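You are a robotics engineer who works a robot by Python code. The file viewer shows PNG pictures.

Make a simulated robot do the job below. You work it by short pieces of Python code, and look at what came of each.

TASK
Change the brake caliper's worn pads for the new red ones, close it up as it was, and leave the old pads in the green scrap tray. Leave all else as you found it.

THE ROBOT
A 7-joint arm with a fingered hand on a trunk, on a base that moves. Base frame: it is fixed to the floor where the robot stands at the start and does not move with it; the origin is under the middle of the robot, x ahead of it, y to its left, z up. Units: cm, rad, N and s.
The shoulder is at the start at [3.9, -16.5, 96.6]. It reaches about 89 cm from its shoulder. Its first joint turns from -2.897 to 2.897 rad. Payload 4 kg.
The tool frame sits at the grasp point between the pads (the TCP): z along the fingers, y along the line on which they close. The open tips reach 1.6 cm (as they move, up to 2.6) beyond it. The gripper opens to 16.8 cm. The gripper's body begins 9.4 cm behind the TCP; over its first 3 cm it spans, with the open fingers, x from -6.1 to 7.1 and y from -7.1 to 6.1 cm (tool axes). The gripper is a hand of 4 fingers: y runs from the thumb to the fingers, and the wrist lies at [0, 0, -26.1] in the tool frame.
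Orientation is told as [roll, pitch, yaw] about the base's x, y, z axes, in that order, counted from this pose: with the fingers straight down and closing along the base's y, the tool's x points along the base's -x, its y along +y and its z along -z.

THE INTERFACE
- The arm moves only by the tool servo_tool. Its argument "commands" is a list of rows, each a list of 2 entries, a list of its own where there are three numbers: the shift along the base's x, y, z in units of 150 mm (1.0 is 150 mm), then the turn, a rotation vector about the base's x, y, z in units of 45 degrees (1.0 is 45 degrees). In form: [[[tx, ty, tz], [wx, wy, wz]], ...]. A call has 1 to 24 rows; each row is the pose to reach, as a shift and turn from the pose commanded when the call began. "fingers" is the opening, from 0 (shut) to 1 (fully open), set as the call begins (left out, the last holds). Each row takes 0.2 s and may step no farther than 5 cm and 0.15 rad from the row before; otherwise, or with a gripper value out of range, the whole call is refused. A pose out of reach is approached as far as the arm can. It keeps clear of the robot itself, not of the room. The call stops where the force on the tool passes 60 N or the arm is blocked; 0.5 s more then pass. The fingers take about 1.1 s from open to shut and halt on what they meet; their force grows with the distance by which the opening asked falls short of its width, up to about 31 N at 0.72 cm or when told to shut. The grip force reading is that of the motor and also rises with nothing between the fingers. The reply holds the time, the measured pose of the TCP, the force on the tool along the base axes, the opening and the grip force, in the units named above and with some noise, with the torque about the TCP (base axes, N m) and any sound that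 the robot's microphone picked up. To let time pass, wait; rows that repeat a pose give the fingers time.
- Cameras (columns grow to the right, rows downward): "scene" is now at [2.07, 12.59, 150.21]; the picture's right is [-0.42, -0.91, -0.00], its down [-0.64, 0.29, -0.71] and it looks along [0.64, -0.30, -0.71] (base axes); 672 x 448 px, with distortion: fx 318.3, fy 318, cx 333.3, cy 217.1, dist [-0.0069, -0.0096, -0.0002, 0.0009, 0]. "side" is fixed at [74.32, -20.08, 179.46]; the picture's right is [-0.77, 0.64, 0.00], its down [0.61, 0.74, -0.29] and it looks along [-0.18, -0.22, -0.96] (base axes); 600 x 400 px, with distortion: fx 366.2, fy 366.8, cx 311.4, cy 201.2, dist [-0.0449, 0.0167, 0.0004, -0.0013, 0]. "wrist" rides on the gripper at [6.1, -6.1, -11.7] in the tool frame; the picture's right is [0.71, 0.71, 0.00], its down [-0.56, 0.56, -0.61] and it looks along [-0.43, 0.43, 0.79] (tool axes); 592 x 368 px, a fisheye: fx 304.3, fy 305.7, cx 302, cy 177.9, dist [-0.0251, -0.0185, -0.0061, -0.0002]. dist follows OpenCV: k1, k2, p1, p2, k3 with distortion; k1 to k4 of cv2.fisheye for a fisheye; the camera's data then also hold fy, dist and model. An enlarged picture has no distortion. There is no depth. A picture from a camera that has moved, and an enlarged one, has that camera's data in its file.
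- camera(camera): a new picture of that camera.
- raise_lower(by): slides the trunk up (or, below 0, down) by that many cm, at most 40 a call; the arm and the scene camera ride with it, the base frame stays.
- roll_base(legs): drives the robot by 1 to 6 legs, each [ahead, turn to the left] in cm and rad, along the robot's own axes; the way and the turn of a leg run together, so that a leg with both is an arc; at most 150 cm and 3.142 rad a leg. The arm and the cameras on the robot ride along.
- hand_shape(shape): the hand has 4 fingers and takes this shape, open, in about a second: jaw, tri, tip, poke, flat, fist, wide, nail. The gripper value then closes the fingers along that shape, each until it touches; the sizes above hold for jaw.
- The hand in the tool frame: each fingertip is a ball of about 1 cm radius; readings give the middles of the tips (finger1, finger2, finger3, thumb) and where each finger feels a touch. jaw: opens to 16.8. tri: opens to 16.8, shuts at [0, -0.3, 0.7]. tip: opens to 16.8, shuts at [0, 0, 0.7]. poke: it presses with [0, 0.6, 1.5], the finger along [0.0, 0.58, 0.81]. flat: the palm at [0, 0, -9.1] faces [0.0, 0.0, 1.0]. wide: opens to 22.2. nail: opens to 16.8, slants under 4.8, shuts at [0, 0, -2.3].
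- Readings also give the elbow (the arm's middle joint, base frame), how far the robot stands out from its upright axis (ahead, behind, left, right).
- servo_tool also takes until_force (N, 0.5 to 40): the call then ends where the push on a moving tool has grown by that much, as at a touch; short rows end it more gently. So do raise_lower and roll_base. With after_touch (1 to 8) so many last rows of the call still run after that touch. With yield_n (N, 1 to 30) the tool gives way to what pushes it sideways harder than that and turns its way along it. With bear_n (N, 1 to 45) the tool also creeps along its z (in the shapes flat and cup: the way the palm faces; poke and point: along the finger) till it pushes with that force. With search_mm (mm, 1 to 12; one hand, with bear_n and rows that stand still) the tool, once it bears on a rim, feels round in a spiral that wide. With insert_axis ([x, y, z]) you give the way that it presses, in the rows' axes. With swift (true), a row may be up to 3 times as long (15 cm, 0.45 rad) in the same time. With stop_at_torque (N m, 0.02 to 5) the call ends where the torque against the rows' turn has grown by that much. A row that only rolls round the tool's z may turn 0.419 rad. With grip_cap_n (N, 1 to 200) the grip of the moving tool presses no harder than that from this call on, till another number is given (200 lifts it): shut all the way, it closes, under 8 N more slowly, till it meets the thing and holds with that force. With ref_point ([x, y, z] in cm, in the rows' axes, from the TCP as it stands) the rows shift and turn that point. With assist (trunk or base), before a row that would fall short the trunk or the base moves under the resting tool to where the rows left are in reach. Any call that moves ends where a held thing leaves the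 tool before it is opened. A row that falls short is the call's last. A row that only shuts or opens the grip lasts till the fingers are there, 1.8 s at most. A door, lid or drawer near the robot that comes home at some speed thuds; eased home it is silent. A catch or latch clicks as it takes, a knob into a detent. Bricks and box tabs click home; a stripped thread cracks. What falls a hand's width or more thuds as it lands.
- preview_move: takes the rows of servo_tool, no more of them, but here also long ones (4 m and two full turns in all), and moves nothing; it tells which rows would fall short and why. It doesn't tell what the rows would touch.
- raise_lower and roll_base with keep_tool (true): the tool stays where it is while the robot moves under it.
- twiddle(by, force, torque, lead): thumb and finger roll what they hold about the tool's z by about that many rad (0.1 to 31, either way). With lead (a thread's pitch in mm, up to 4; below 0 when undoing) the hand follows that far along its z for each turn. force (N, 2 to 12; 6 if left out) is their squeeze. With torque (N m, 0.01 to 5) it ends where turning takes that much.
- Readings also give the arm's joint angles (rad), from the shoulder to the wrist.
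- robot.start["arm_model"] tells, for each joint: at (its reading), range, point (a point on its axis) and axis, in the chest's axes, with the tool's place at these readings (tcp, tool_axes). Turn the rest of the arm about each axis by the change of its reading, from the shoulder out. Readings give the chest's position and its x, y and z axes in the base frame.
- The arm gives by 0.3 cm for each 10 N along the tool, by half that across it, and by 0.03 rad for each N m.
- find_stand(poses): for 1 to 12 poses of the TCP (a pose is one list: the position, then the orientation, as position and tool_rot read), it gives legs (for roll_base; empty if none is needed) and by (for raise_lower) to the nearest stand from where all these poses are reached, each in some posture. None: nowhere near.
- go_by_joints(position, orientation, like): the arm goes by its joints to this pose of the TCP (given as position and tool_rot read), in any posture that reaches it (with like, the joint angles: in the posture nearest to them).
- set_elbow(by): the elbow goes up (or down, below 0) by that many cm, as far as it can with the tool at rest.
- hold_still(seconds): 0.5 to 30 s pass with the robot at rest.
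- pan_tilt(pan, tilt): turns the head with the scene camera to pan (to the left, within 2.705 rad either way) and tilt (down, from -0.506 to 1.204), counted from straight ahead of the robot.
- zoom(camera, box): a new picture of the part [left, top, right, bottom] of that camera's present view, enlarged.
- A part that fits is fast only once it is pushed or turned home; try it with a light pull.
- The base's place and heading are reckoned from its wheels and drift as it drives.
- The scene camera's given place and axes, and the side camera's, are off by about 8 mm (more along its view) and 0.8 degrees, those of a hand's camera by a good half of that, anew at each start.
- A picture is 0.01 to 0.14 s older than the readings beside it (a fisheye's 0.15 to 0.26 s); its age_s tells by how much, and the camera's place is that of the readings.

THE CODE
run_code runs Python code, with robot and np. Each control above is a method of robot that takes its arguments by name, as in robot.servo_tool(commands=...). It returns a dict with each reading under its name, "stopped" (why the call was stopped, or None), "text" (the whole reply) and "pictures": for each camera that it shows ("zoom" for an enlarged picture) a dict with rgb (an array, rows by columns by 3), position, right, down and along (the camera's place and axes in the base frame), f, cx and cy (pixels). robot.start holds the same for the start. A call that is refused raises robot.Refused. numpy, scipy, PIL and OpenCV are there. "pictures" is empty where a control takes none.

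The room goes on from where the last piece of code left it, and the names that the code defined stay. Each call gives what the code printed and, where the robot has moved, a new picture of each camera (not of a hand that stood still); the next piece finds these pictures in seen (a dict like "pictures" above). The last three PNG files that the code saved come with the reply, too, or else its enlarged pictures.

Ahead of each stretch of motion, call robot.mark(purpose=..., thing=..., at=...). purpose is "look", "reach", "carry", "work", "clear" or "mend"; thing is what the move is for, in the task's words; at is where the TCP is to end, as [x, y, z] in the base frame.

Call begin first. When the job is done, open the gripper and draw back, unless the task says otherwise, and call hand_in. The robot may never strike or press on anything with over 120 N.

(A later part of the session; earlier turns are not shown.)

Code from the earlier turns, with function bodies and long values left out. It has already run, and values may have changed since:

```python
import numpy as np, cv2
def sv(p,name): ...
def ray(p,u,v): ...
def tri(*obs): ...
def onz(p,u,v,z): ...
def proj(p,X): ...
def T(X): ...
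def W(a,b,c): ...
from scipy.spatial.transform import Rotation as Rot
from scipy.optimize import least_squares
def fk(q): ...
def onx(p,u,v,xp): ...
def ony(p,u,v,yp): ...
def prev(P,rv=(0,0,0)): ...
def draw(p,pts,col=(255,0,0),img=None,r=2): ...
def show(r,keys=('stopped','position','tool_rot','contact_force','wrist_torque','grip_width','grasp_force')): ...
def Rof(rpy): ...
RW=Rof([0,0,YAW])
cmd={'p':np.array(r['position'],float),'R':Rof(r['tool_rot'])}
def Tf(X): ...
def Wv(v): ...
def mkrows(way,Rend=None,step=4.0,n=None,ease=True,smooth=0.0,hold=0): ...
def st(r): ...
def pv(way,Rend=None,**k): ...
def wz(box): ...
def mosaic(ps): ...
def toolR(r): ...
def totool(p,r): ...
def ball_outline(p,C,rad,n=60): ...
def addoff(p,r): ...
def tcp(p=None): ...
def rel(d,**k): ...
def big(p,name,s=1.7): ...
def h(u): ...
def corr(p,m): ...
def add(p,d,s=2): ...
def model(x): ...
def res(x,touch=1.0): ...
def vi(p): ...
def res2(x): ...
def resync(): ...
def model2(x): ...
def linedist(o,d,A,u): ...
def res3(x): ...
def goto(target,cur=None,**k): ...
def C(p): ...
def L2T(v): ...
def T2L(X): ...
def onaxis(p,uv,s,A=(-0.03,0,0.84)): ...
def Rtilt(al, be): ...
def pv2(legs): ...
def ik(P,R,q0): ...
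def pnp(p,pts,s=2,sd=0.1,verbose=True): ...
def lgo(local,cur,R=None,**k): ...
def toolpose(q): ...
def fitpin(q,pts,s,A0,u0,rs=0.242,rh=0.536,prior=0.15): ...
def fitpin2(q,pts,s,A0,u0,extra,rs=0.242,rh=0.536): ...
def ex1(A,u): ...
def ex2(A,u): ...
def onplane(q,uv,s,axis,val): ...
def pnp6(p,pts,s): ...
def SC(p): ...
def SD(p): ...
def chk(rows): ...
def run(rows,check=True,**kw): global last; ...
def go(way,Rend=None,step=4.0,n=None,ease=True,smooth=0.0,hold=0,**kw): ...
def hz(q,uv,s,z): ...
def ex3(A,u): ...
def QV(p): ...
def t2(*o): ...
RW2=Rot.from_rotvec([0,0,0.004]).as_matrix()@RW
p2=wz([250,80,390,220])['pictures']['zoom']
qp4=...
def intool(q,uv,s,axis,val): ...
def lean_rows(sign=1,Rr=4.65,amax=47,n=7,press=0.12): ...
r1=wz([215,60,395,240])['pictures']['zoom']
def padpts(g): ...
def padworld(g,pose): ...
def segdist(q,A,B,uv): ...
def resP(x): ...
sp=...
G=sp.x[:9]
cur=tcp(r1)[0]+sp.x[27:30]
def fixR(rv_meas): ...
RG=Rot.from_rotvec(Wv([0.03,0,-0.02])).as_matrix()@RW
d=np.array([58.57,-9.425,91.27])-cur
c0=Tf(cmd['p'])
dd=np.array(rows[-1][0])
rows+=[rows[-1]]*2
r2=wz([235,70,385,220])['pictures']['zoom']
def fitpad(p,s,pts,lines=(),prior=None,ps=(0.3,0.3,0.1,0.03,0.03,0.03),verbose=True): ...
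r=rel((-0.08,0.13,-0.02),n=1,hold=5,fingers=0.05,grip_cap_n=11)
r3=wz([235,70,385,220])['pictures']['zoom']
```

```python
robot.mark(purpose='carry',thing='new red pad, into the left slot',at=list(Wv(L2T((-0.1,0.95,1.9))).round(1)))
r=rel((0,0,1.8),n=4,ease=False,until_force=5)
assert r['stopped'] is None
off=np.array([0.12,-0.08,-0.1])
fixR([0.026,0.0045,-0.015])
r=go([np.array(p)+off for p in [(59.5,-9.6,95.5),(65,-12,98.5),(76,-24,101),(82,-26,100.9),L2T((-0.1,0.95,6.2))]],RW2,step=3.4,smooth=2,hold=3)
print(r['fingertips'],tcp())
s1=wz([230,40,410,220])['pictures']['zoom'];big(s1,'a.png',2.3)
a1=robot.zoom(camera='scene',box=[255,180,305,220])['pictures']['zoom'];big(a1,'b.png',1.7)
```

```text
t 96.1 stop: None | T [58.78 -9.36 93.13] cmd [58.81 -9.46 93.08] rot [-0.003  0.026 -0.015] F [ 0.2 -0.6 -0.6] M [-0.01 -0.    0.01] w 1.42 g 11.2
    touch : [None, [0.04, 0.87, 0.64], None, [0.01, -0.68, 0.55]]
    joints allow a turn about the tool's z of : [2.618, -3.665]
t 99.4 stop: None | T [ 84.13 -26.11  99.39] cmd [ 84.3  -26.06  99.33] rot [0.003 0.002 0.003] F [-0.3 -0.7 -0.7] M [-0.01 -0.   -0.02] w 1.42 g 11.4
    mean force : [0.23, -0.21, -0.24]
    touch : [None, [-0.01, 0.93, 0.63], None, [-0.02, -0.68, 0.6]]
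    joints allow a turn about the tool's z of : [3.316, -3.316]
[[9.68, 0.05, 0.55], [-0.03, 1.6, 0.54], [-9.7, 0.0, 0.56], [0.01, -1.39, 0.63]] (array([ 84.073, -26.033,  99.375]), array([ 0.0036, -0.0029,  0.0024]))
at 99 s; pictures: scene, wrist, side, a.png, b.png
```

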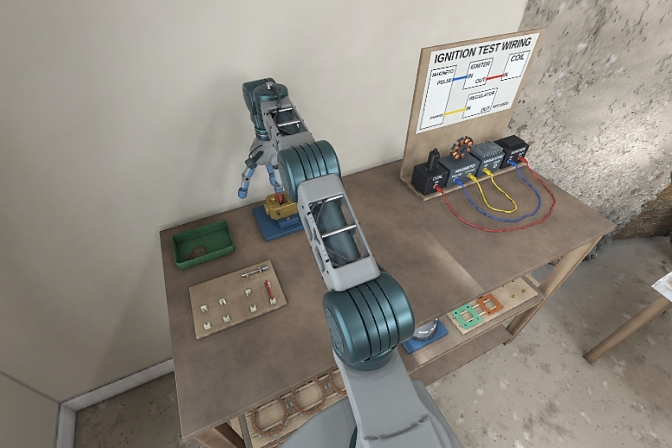

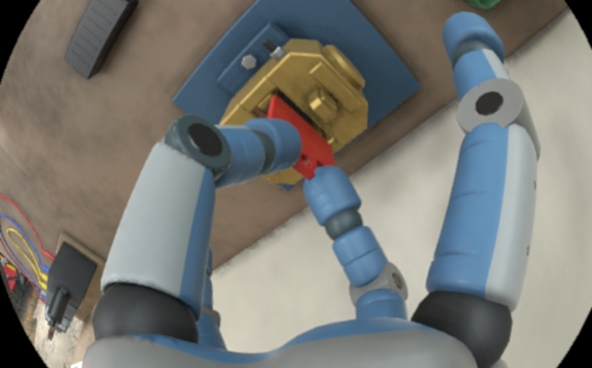

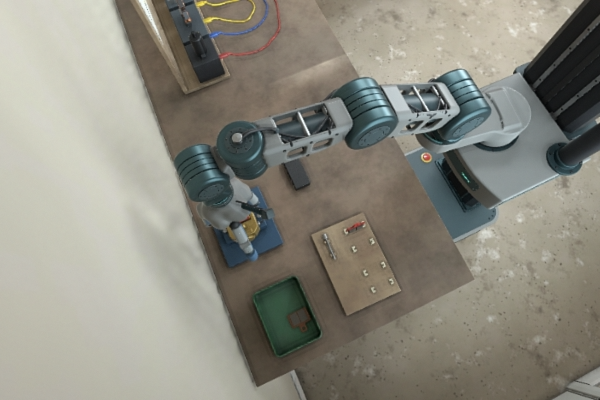

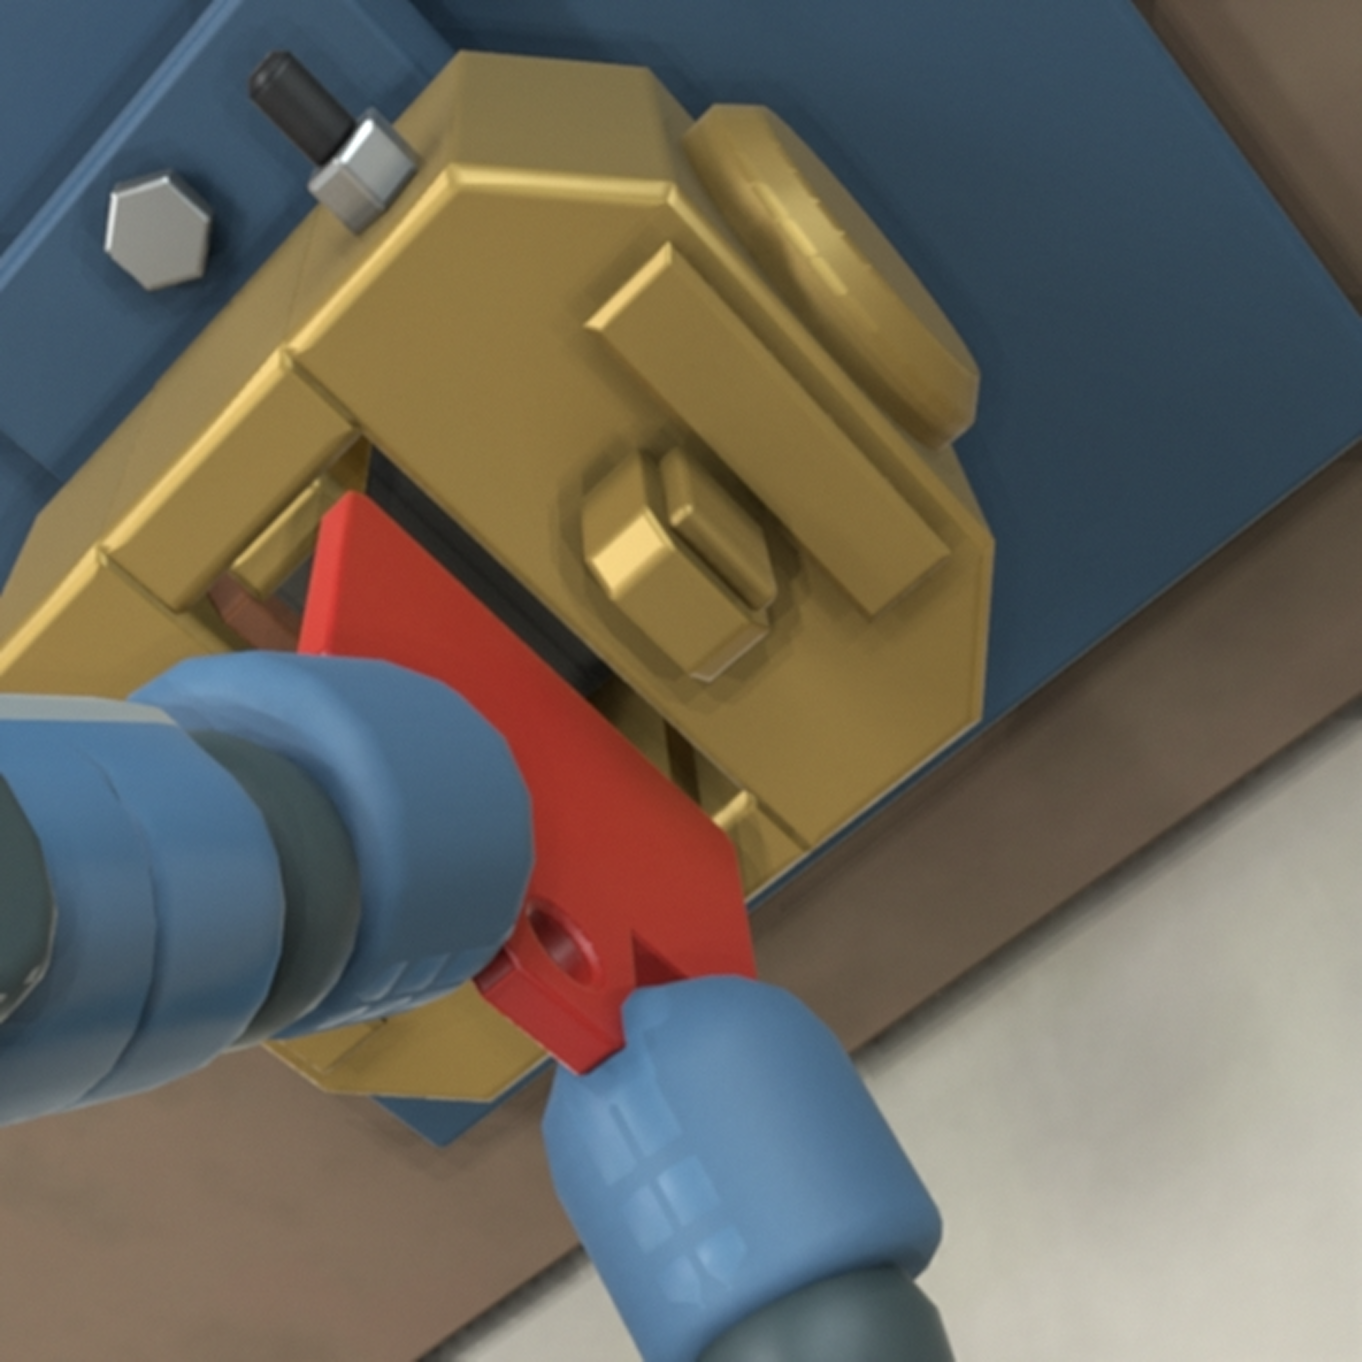

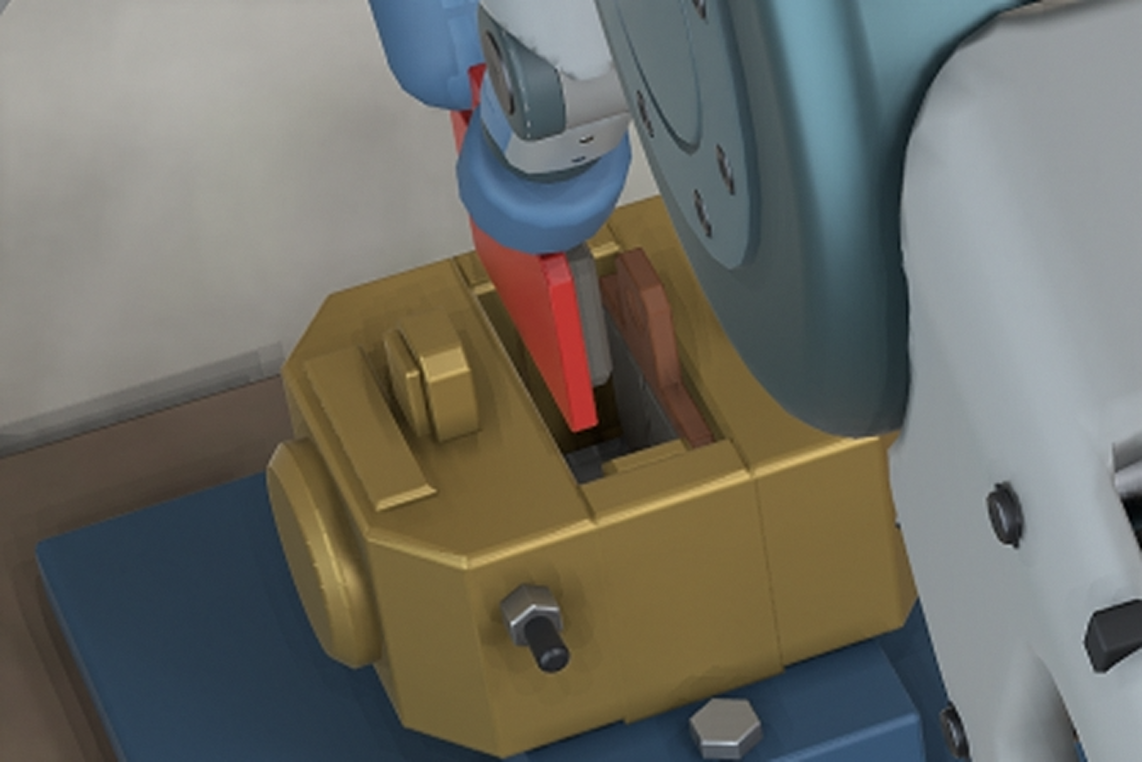

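```python
qs1=pnp(s1,dict(bolt=(158,231),tnL=(453,176),tcL=(670,198),snL=(288,354),snR=(101,553),gLa=(668,245),gLb=(590,327),tcfL=(991,544),tfL=(980,720),sfL=(809,848),tfR=(489,1099),lLc=(698,676),lLd=(759,622),pnL=(362,429),pnR=(177,610)),s=2.3)
xs,Ws=fitpad(qs1,2.3,{'botn+':(354,491),'botf+':(727,834),'rootf+':(632,931),'topf-':(580,1075),'topf+':(617,1041),'topn+':(515,950),'topn-':(481,989)},
  [('botn+','lon+',(326,650)),('botn-','lon-',(299,648)),('botn-','lon-',(324,516)),('botf+','lof+',(755,975)),('botf+','lof+',(737,850))],prior=[0.03,0,-0.15,0,0,0],ps=(0.07,0.07,0.08,0.05,0.03,0.03))
for k in ('botn+','botn-','botf+','botf-','topn+','topf+'): print(k,T2L(Tf(Ws[k])).round(2))
xo,Wo=fitpad(qp4,2.3,{'botn+':(335,483),'botf+':(717,826),'rootf+':(616,921),'topf-':(566,1066),'topf+':(600,1035)},
  [('botn+','lon+',(305,640)),('botn-','lon-',(281,638)),('botn-','lon-',(309,503)),('botf+','lof+',(740,962))],prior=[-0.05,0,-0.2,0,0,0],ps=(0.07,0.07,0.08,0.05,0.03,0.03))
for k in ('botn+','botn-','botf+','botf-','topn+','topf+'): print('old',k,T2L(Tf(Wo[k])).round(2))
d1=pnp6(a1,dict(tnL=(468,562),snL=(591,520),snR=(750,471),bolt=(726,725),tfL=(329,295),pnL=(577,485),sfL=(452,259)),1.7)
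qa1=dict(a1);qa1['position']=a1['position']+Wv(d1)
print('scene: pad near bottom',onplane(qa1,(571,431),1.7,0,-2.5),onplane(qa1,(597,424),1.7,0,-2.5),'lining',onplane(qa1,(613,372),1.7,0,-2.1))
print('scene: rib',onplane(qa1,(602,467),1.7,0,-2.3),onplane(qa1,(683,439),1.7,0,-2.3),'wall',onplane(qa1,(565,455),1.7,2,0),onplane(qa1,(476,293),1.7,2,0))
```

```text
shift [0.038 0.012 0.01 ] TCP [ 84.111 -26.021  99.385] local [-0.17   0.913  6.15 ] res [-0.4  0.4  0.4 -0.3  0.9 -1.9 -1.   0.5  0.6 -0.9 -1.   1.3 -1.7 -0.4  0.4  0.7 -0.2 -0.8  2.  -0.2  1.7 -0.6 -0.   0.3 -1.   2.  -0.  -1.2  0.5  1.7]
pad in hand [ 0.022  0.051 -0.195 -0.02  -0.016  0.007] res [-0.8 -0.7  1.9  1.2 -0.8 -1.  -0.2 -2.  -0.8  0.   0.7  3.7  0.2  0.6  0.1 -0.5 -0.1 -0.6  0.9 -0.1  0.7 -0.6 -0.4 -0.5  0.2]
botn+ [-2.51  1.04  0.76]
botn- [-2.5   0.69  0.76]
botf+ [2.41 1.07 0.85]
botf- [2.41 0.72 0.86]
topn+ [-0.64  1.14  5.94]
topf+ [0.35 1.14 5.96]
pad in hand [-0.074 -0.014 -0.215 -0.018 -0.004  0.012] res [-0.8 -0.3  0.4  0.5 -0.5  0.1 -0.6 -0.6 -0.2  0.4 -1.3 -0.7  1.  -0.7 -0.3 -0.2 -0.2 -0.4 -0.1  0.4]
old botn+ [-2.6   0.98  0.87]
old botn- [-2.6   0.63  0.88]
old botf+ [2.31 1.03 0.88]
old botf- [2.32 0.68 0.88]
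old topn+ [-0.65  1.11  6.02]
old topf+ [0.34 1.12 6.02]
[ 0.62 -0.6   1.01] [-1.3  0.1  2.   1.8 -0.5  3.  -3.4 -1.2  1.4 -3.  -0.4  1.8  2.2 -2.9  0.6 -0.6  1. ]
scene: pad near bottom [-2.5    1.18   1.052] [-2.5    0.759  1.036] lining [-2.1    0.294  1.619]
scene: rib [-2.3    0.74  -0.045] [-2.3   -0.606  0.028] wall [-1.837  1.188  0.   ] [2.476 1.265 0.   ]
at 99 s; pictures: none, as the robot has not moved
```

```python
robot.mark(purpose='work',thing='new red pad, seat it in the left slot',at=list(Wv(L2T((-0.12,0.95,1.8))).round(1)))
zs=[0.35,0.65,0.9,1.15,1.5,2.0,2.6,3.2,3.7,4.0,4.2,4.35,4.5,4.6]
rows=[[list(W(0.02,0.03,-z)/15),[0,0,0]] for z in zs]
r=run(rows,until_force=3)
print(r['fingertips'],tcp())
s2p=wz([230,40,410,220])['pictures']['zoom'];big(s2p,'a.png',2.3)
a1=robot.zoom(camera='scene',box=[255,180,305,220])['pictures']['zoom'];big(a1,'b.png',1.7)
```

```text
t 103.0 stop: stopped in row 14: the force on the tool changed by as much as was asked; the commanded pose now lies on the row's line, as far along as the tool got | T [ 84.18 -25.96  95.02] cmd [ 84.13 -25.98  95.06] rot [0.003 0.004 0.003] F [ 0.1 -0.6 -0.7] M [-0.03  0.04 -0.03] w 1.31 g 11.2
    touch : [None, [-0.03, 0.82, 0.54], None, [0.0, -0.82, 0.58]]
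    joints allow a turn about the tool's z of : [3.665, -3.665]
    stopped in row 14 : the force on the tool changed by as much as was asked; the commanded pose now lies on the row's line, as far along as the tool got
[[9.68, 0.05, 0.55], [-0.01, 1.51, 0.65], [-9.7, 0.0, 0.56], [-0.07, -1.4, 0.73]] (array([ 84.083, -26.006,  95.104]), array([ 0.0052, -0.0042,  0.0021]))
at 103 s; pictures: scene, wrist, side, a.png, b.png
```

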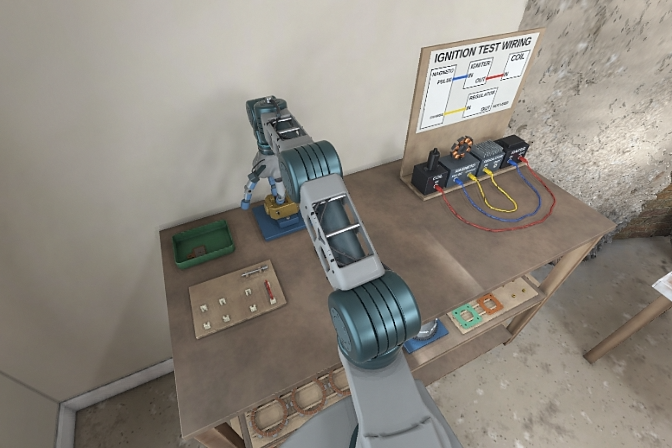

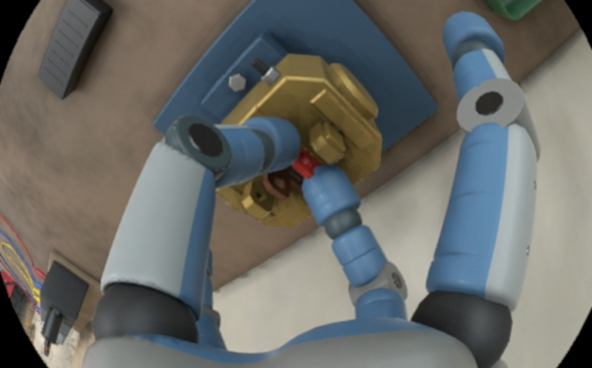

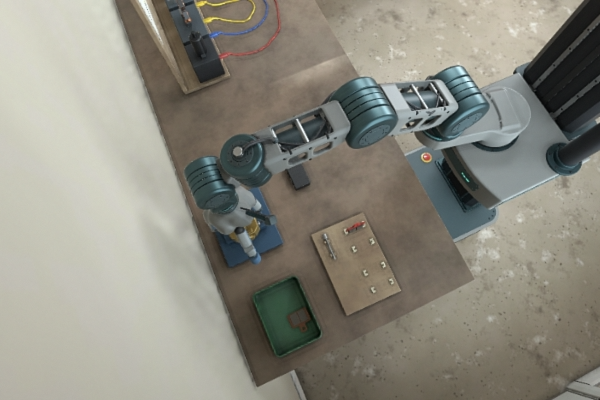

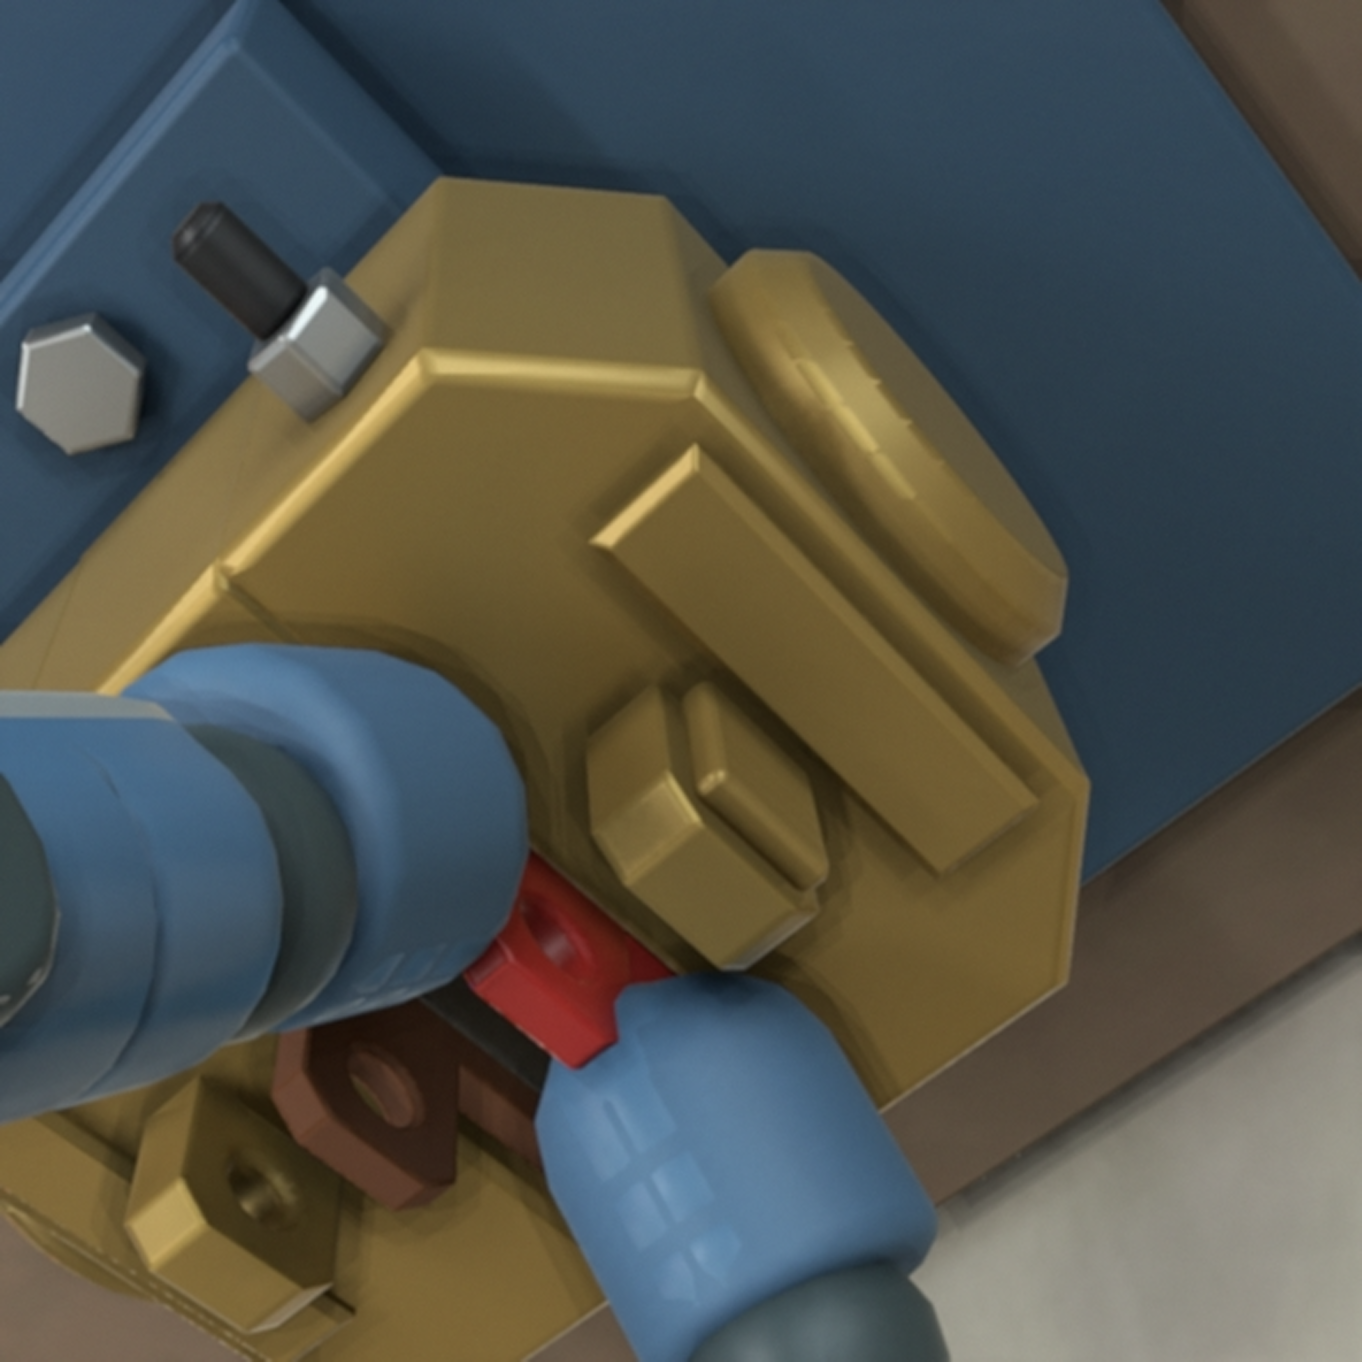

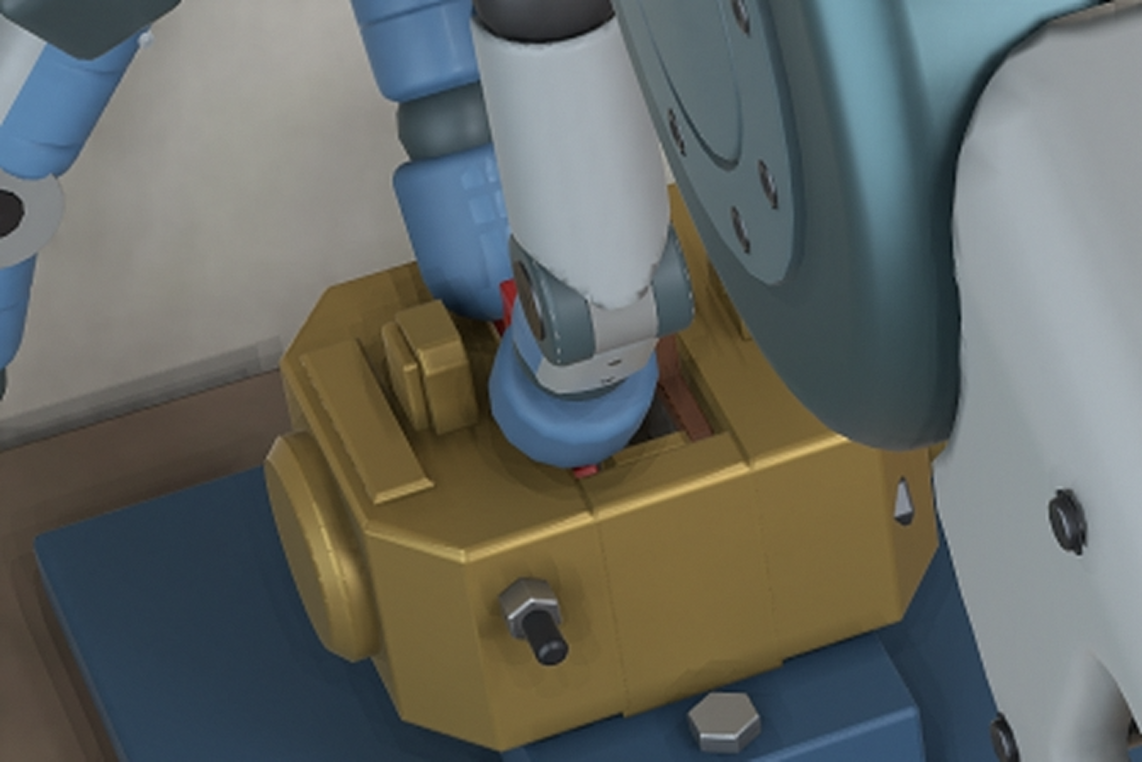

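```python
qs2=pnp(s2p,dict(bolt=(81,384),tnL=(427,361),tcL=(697,384),snL=(224,575),gLa=(696,450),gLb=(595,543),tcfL=(1088,783),tfL=(1067,983),lLc=(725,967),lLd=(802,908),lRc=(250,1329),lRd=(317,1289)),s=2.3)
print('earR',[onplane(qs2,uv,2.3,2,1.68) for uv in [(393,1208),(434,1181),(296,1140),(333,1112)]])
print('earL',[onplane(qs2,uv,2.3,2,1.68) for uv in [(571,1067),(608,1036)]])
cur=qs2['tcp']; off=Tf(cmd['p'])-cur
robot.mark(purpose='reach',thing='worn pad (right)',at=list(Wv(L2T((-0.08,-0.85,1.9))).round(1)))
r=run([[[0,0,0.04/15],[0,0,0]],[[0,0,0.12/15],[0,0,0]]]+mkrows([cur+off+[0,-0.1,0.35],L2T((-0.08,-0.75,2.15))+off,L2T((-0.08,-0.85,1.92))+off],n=4,smooth=0.2,hold=2),fingers=0.15,until_force=3)
print(r['fingertips'],tcp())
t1p=wz([230,40,410,220])['pictures']['zoom'];big(t1p,'a.png',2.3)
```

```text
shift [ 0.089  0.047 -0.011] TCP [ 84.172 -25.959  95.093] local [-0.109  0.975  1.858] res [-1.1  1.   0.3  0.5  1.8 -0.4 -1.2 -0.8 -1.3  0.3 -0.7 -0.3 -0.2  2.  -0.3 -1.6  2.9 -0.1  1.4  1.1  4.1 -0.2 -1.  -1.2]
earR [array([ 0.374, -1.091,  1.68 ]), array([ 0.406, -0.671,  1.68 ]), array([-0.605, -1.094,  1.68 ]), array([-0.591, -0.7  ,  1.68 ])]
earL [array([0.349, 0.824, 1.68 ]), array([0.333, 1.208, 1.68 ])]
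t 106.1 stop: None | T [ 84.18 -27.86  95.27] cmd [ 84.17 -27.81  95.12] rot [0.003 0.004 0.003] F [-0.2  0.3 -0.1] M [ 0.01  0.02 -0.01] w 2.52 g 0.1
    mean force : [-0.11, 0.2, 0.13]
    joints allow a turn about the tool's z of : [3.665, -3.491]
[[12.43, 0.0, -1.29], [-0.05, 2.26, 0.58], [-12.43, 0.02, -1.32], [0.01, -2.16, 0.72]] (array([ 84.143, -27.817,  95.29 ]), array([ 0.0066, -0.0033,  0.004 ]))
at 106 s; pictures: scene, wrist, side, a.png
```

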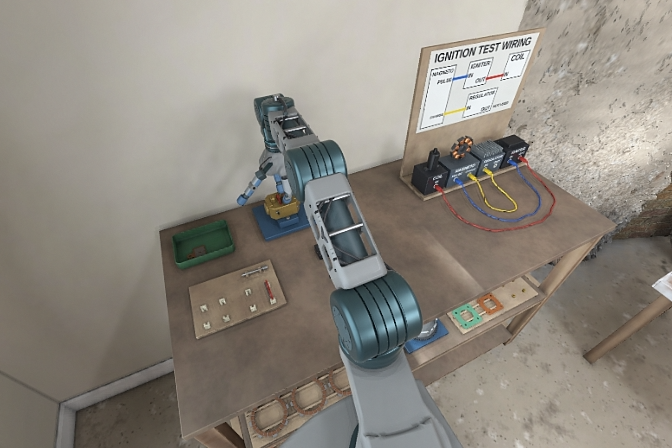

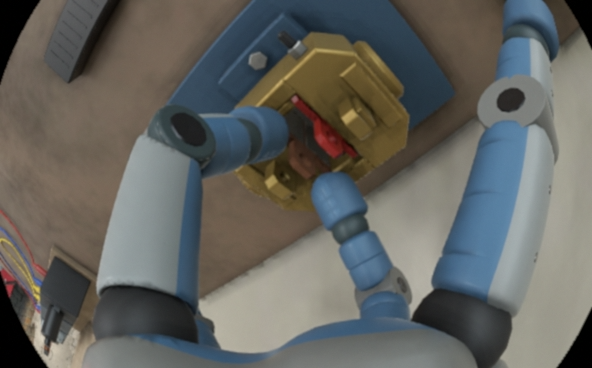

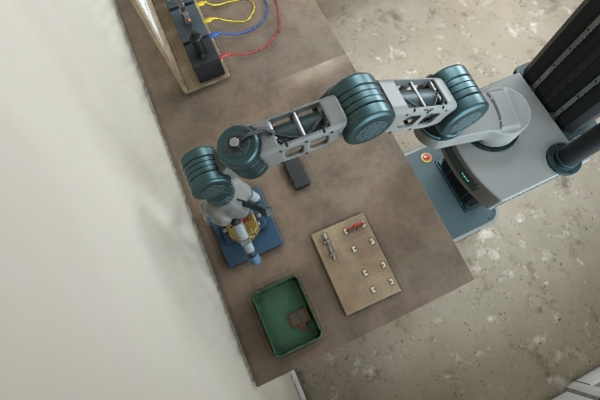

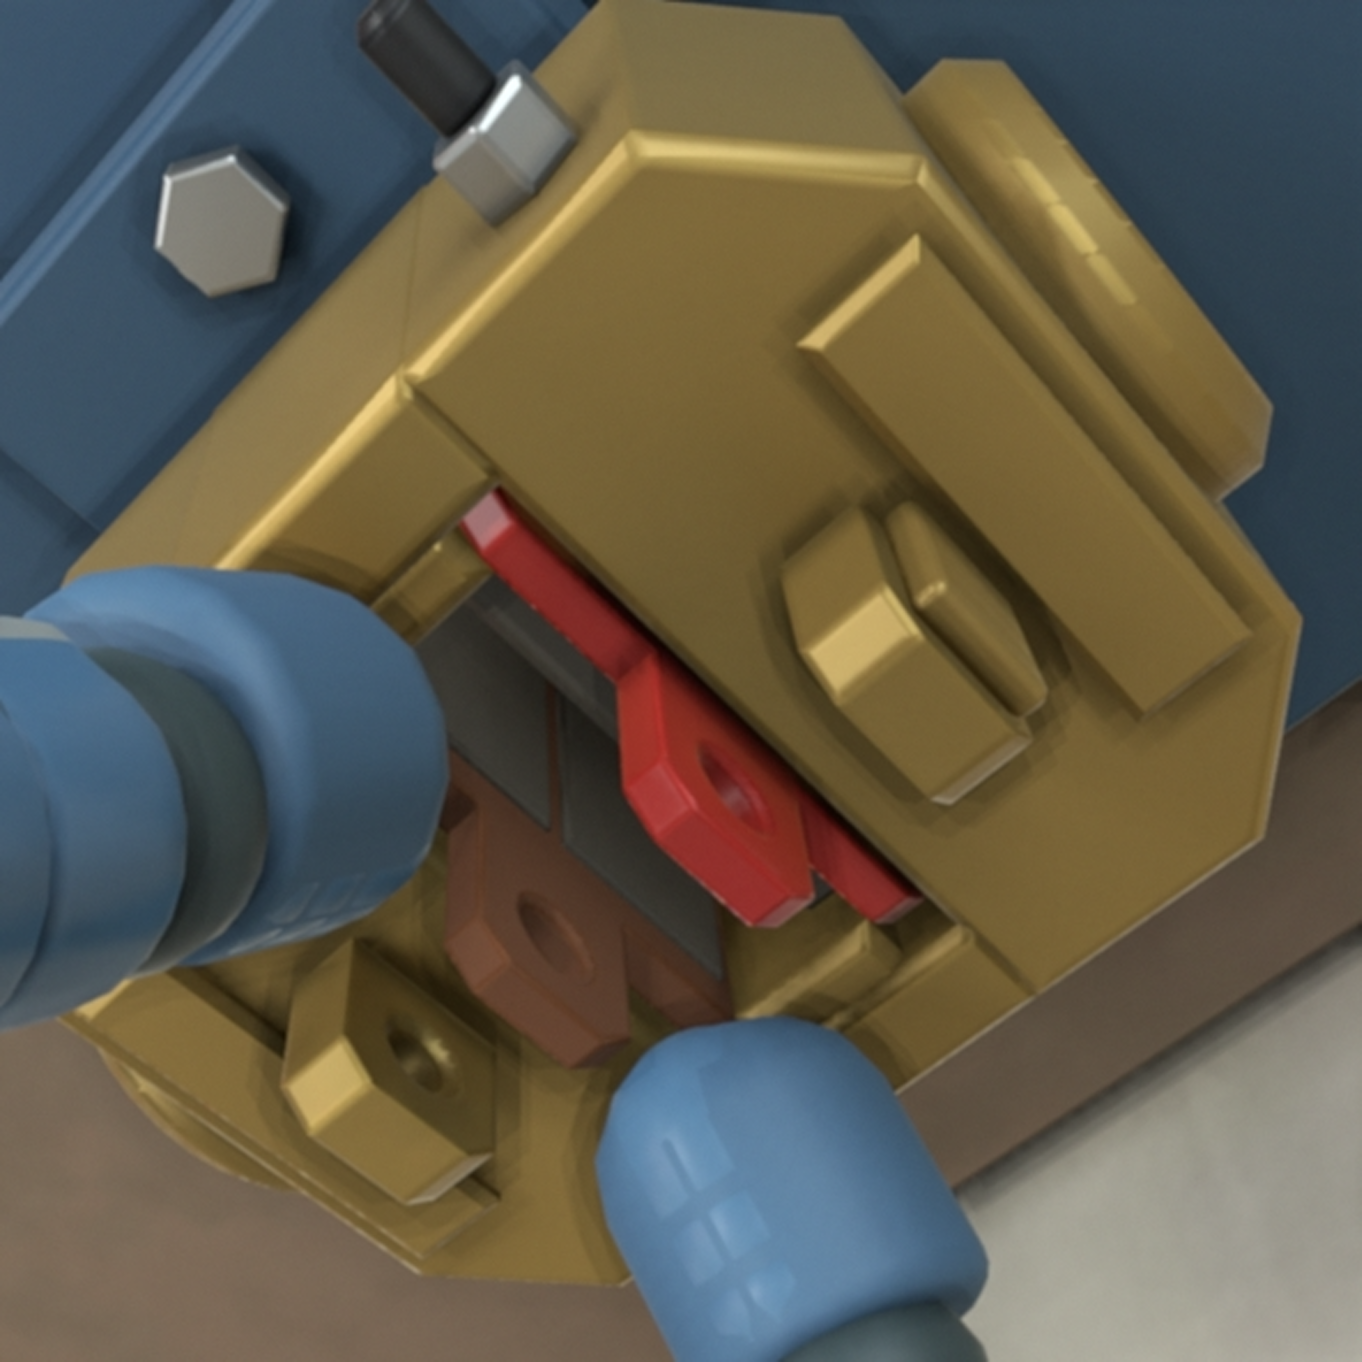

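```python
qt1=pnp(t1p,dict(bolt=(222,223),tnL=(634,147),tcL=(918,171),snL=(407,382),gLa=(917,239),gLb=(804,346),tcfL=(1298,615),tfL=(1262,839),sfL=(1034,995),pfL=(966,932),pnL=(497,478),lLc=(937,798),lLd=(1021,735),lRc=(411,1200),lRd=(477,1156)),s=2.3)
print('new L ear',[onplane(qt1,uv,2.3,2,1.68) for uv in [(655,840),(697,807),(753,924),(797,893)]],'hole',onplane(qt1,(735,786),2.3,1,1.1))
print('old R ear',[onplane(qt1,uv,2.3,2,1.68) for uv in [(472,994),(511,965),(572,1066),(611,1040)]])
dz=1.88-T2L(qt1['tcp'])[2]
r=rel((0,0,max(dz,-0.12)),n=1,hold=5,fingers=0.05,grip_cap_n=10)
print(r['fingertips'])
assert r['grip_width']>1.2 and r['grasp_force']>8
robot.mark(purpose='work',thing='worn pad (right), lift out',at=list(Wv(qt1['tcp']+[0,0,4.3]).round(1)))
r=rel((0,-0.06,4.3),n=8,ease=False,hold=2,until_force=6)
print(r['fingertips'],tcp())
t2p=wz([230,40,410,220])['pictures']['zoom'];big(t2p,'a.png',2.3)
```

```text
shift [ 0.045  0.019 -0.116] TCP [ 84.188 -27.798  95.174] local [-0.101 -0.865  1.939] res [-1.   0.6  0.6 -0.4  1.9 -0.2 -1.5  0.1 -1.7  1.5 -1.2 -0.3 -0.4  4.1 -0.9 -1.1  1.6 -1.5  2.2 -2.   0.9 -1.8  0.5  0.9 -0.4  1.   1.7  0.6 -0.6 -0.6]
new L ear [array([-0.597,  0.689,  1.68 ]), array([-0.59 ,  1.059,  1.68 ]), array([0.388, 0.706, 1.68 ]), array([0.406, 1.087, 1.68 ])] hole [-0.149  1.1    0.935]
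old R ear [array([-0.569, -1.092,  1.68 ]), array([-0.552, -0.719,  1.68 ]), array([ 0.403, -1.045,  1.68 ]), array([ 0.43 , -0.681,  1.68 ])]
t 108.5 stop: None | T [ 84.18 -27.86  95.24] cmd [ 84.17 -27.81  95.06] rot [0.003 0.004 0.003] F [-0.8  0.6 -0.4] M [-0.02  0.    0.  ] w 1.33 g 10.2
    mean force : [0.21, 0.14, -0.12]
    touch : [None, [0.04, 0.96, 0.6], None, [-0.02, -0.71, 0.66]]
    joints allow a turn about the tool's z of : [3.665, -3.491]
[[10.29, -0.03, 0.36], [-0.01, 1.66, 0.65], [-10.87, 0.01, 0.05], [-0.01, -1.41, 0.6]]
t 110.9 stop: None | T [ 84.14 -27.88  99.47] cmd [ 84.17 -27.87  99.36] rot [0.003 0.001 0.003] F [-0.2 -0.1 -0.6] M [ 0.06  0.01 -0.02] w 1.32 g 10.0
    mean force : [0.31, 0.13, -0.46]
    touch : [None, [0.0, 0.95, 0.7], None, [-0.01, -0.7, 0.62]]
    joints allow a turn about the tool's z of : [3.316, -3.142]
[[9.78, 0.05, 0.51], [-0.01, 1.66, 0.65], [-10.87, 0.01, 0.05], [-0.01, -1.41, 0.6]] (array([ 84.132, -27.84 ,  99.526]), array([ 0.0014, -0.0056,  0.0031]))
at 111 s; pictures: scene, wrist, side, a.png
```

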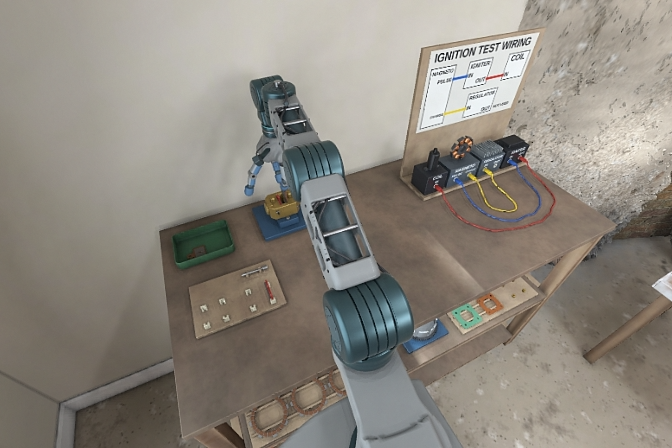

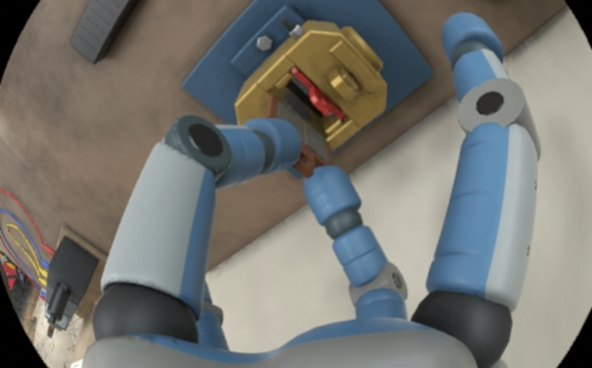

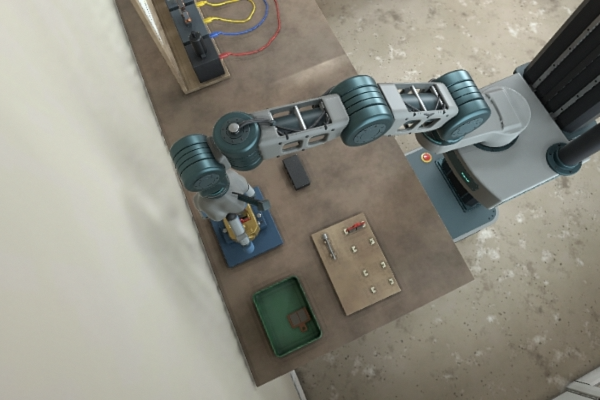

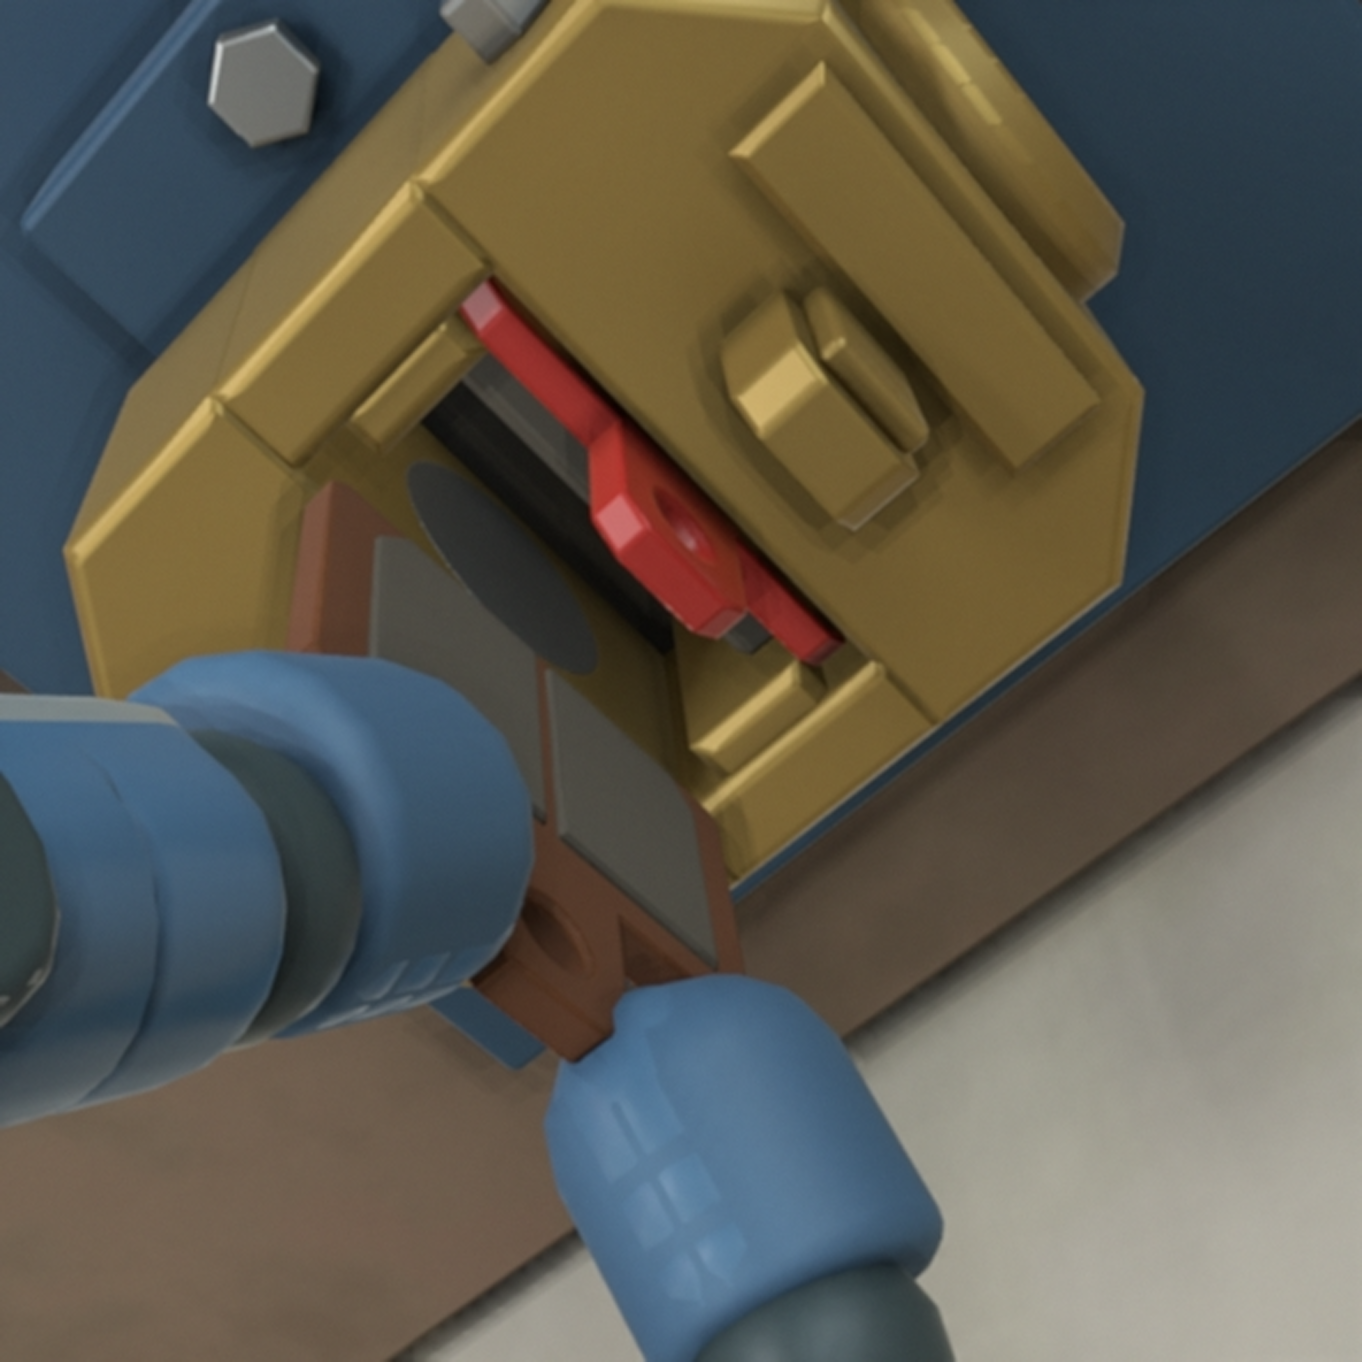

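```python
qt2=pnp(t2p,dict(bolt=(263,83),snL=(420,187),snR=(219,404),tnR=(76,555),gLa=(821,66),gLb=(735,154),tcfL=(1141,390),tfL=(1121,586),sfL=(938,721),pfL=(875,664),pnL=(492,266),pnR=(296,467),lLc=(842,523),lLd=(907,466)),s=2.3)
off=Tf(cmd['p'])-qt2['tcp']; print(off)
robot.mark(purpose='carry',thing='worn pad (right), to the green scrap tray',at=list(W(80.8,-4.7,89.7).round(1)))
r=go([np.array(p)+off for p in [(82.0,-27.9,101.2),(80.7,-22,101.4),(80.7,-10,97),(80.7,-7.8,94.5),(80.7,-7.8,91.6)]],step=3.6,smooth=1.5)
r=rel((0,0,-1.3),n=6,ease=False,until_force=2)
print(r['fingertips'],tcp())
```

```text
shift [0.087 0.075 0.066] TCP [ 84.219 -27.765  99.592] local [-0.07  -0.832  6.358] res [ 0.3  0.7 -1.  -0.2  0.2 -2.  -0.8  0.2 -0.7  0.7 -0.9 -0.4 -0.1  2.2 -0.8 -1.8  1.4  0.2  4.  -0.4  0.8 -0.8 -0.3  0.4  1.  -0.1  0.3  1. ]
[-0.04936968 -0.10220405 -0.2276097 ]
t 113.4 stop: None | T [80.63 -7.8  91.5 ] cmd [80.65 -7.9  91.37] rot [0.002 0.002 0.001] F [ 0.6  0.3 -1. ] M [-0.02 -0.01 -0.04] w 1.33 g 10.2
    touch : [None, [0.01, 0.9, 0.82], None, [0.06, -0.64, 0.72]]
    joints allow a turn about the tool's z of : [2.793, -3.316]
t 114.2 stop: stopped in row 1: the force on the tool changed by as much as was asked; the commanded pose now lies on the row's line, as far along as the tool got | T [80.69 -7.9  91.69] cmd [80.66 -7.94 91.77] rot [0.004 0.006 0.004] F [-0.1 -0.3  4.3] M [ 0.02 -0.   -0.01] w 1.05 g 4.9
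    touch : [None, [-0.09, 0.54, 1.13], None, [-0.05, -0.38, 1.03]]
    joints allow a turn about the tool's z of : [2.793, -3.316]
    stopped in row 1 : the force on the tool changed by as much as was asked; the commanded pose now lies on the row's line, as far along as the tool got
[[10.57, -0.04, 0.08], [0.0, 0.94, 0.48], [-11.4, 0.02, -0.39], [0.06, -1.01, 0.42]] (array([80.629, -7.981, 91.841]), array([ 0.0036, -0.0054,  0.0041]))
at 114 s; pictures: scene, wrist, side
```

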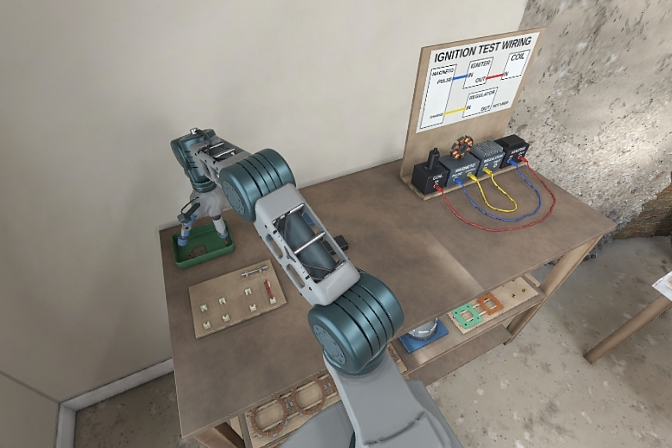

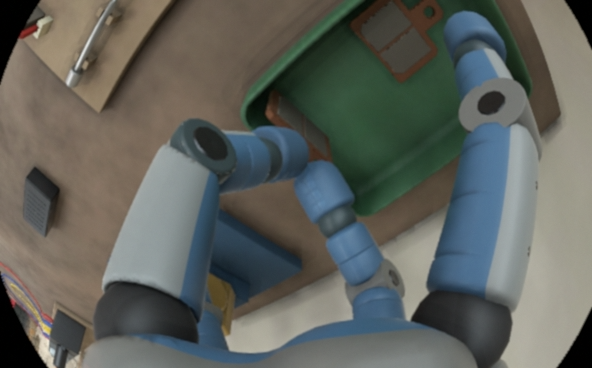

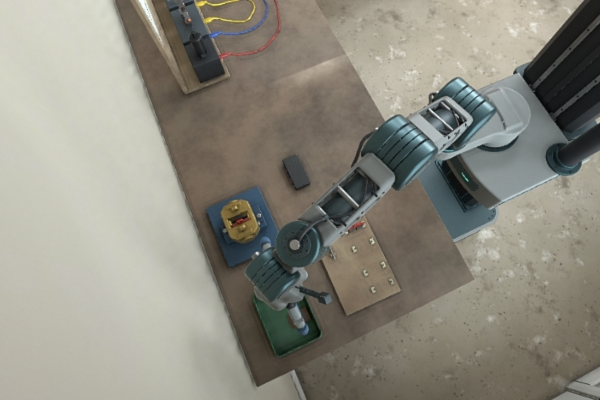

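```python
big(wz([225,50,385,210])['pictures']['zoom'],'a.png',1.6)
big(robot.zoom(camera='scene',box=[160,210,250,280])['pictures']['zoom'],'b.png',1.5)
```

```text
at 114 s; pictures: a.png, b.png
```

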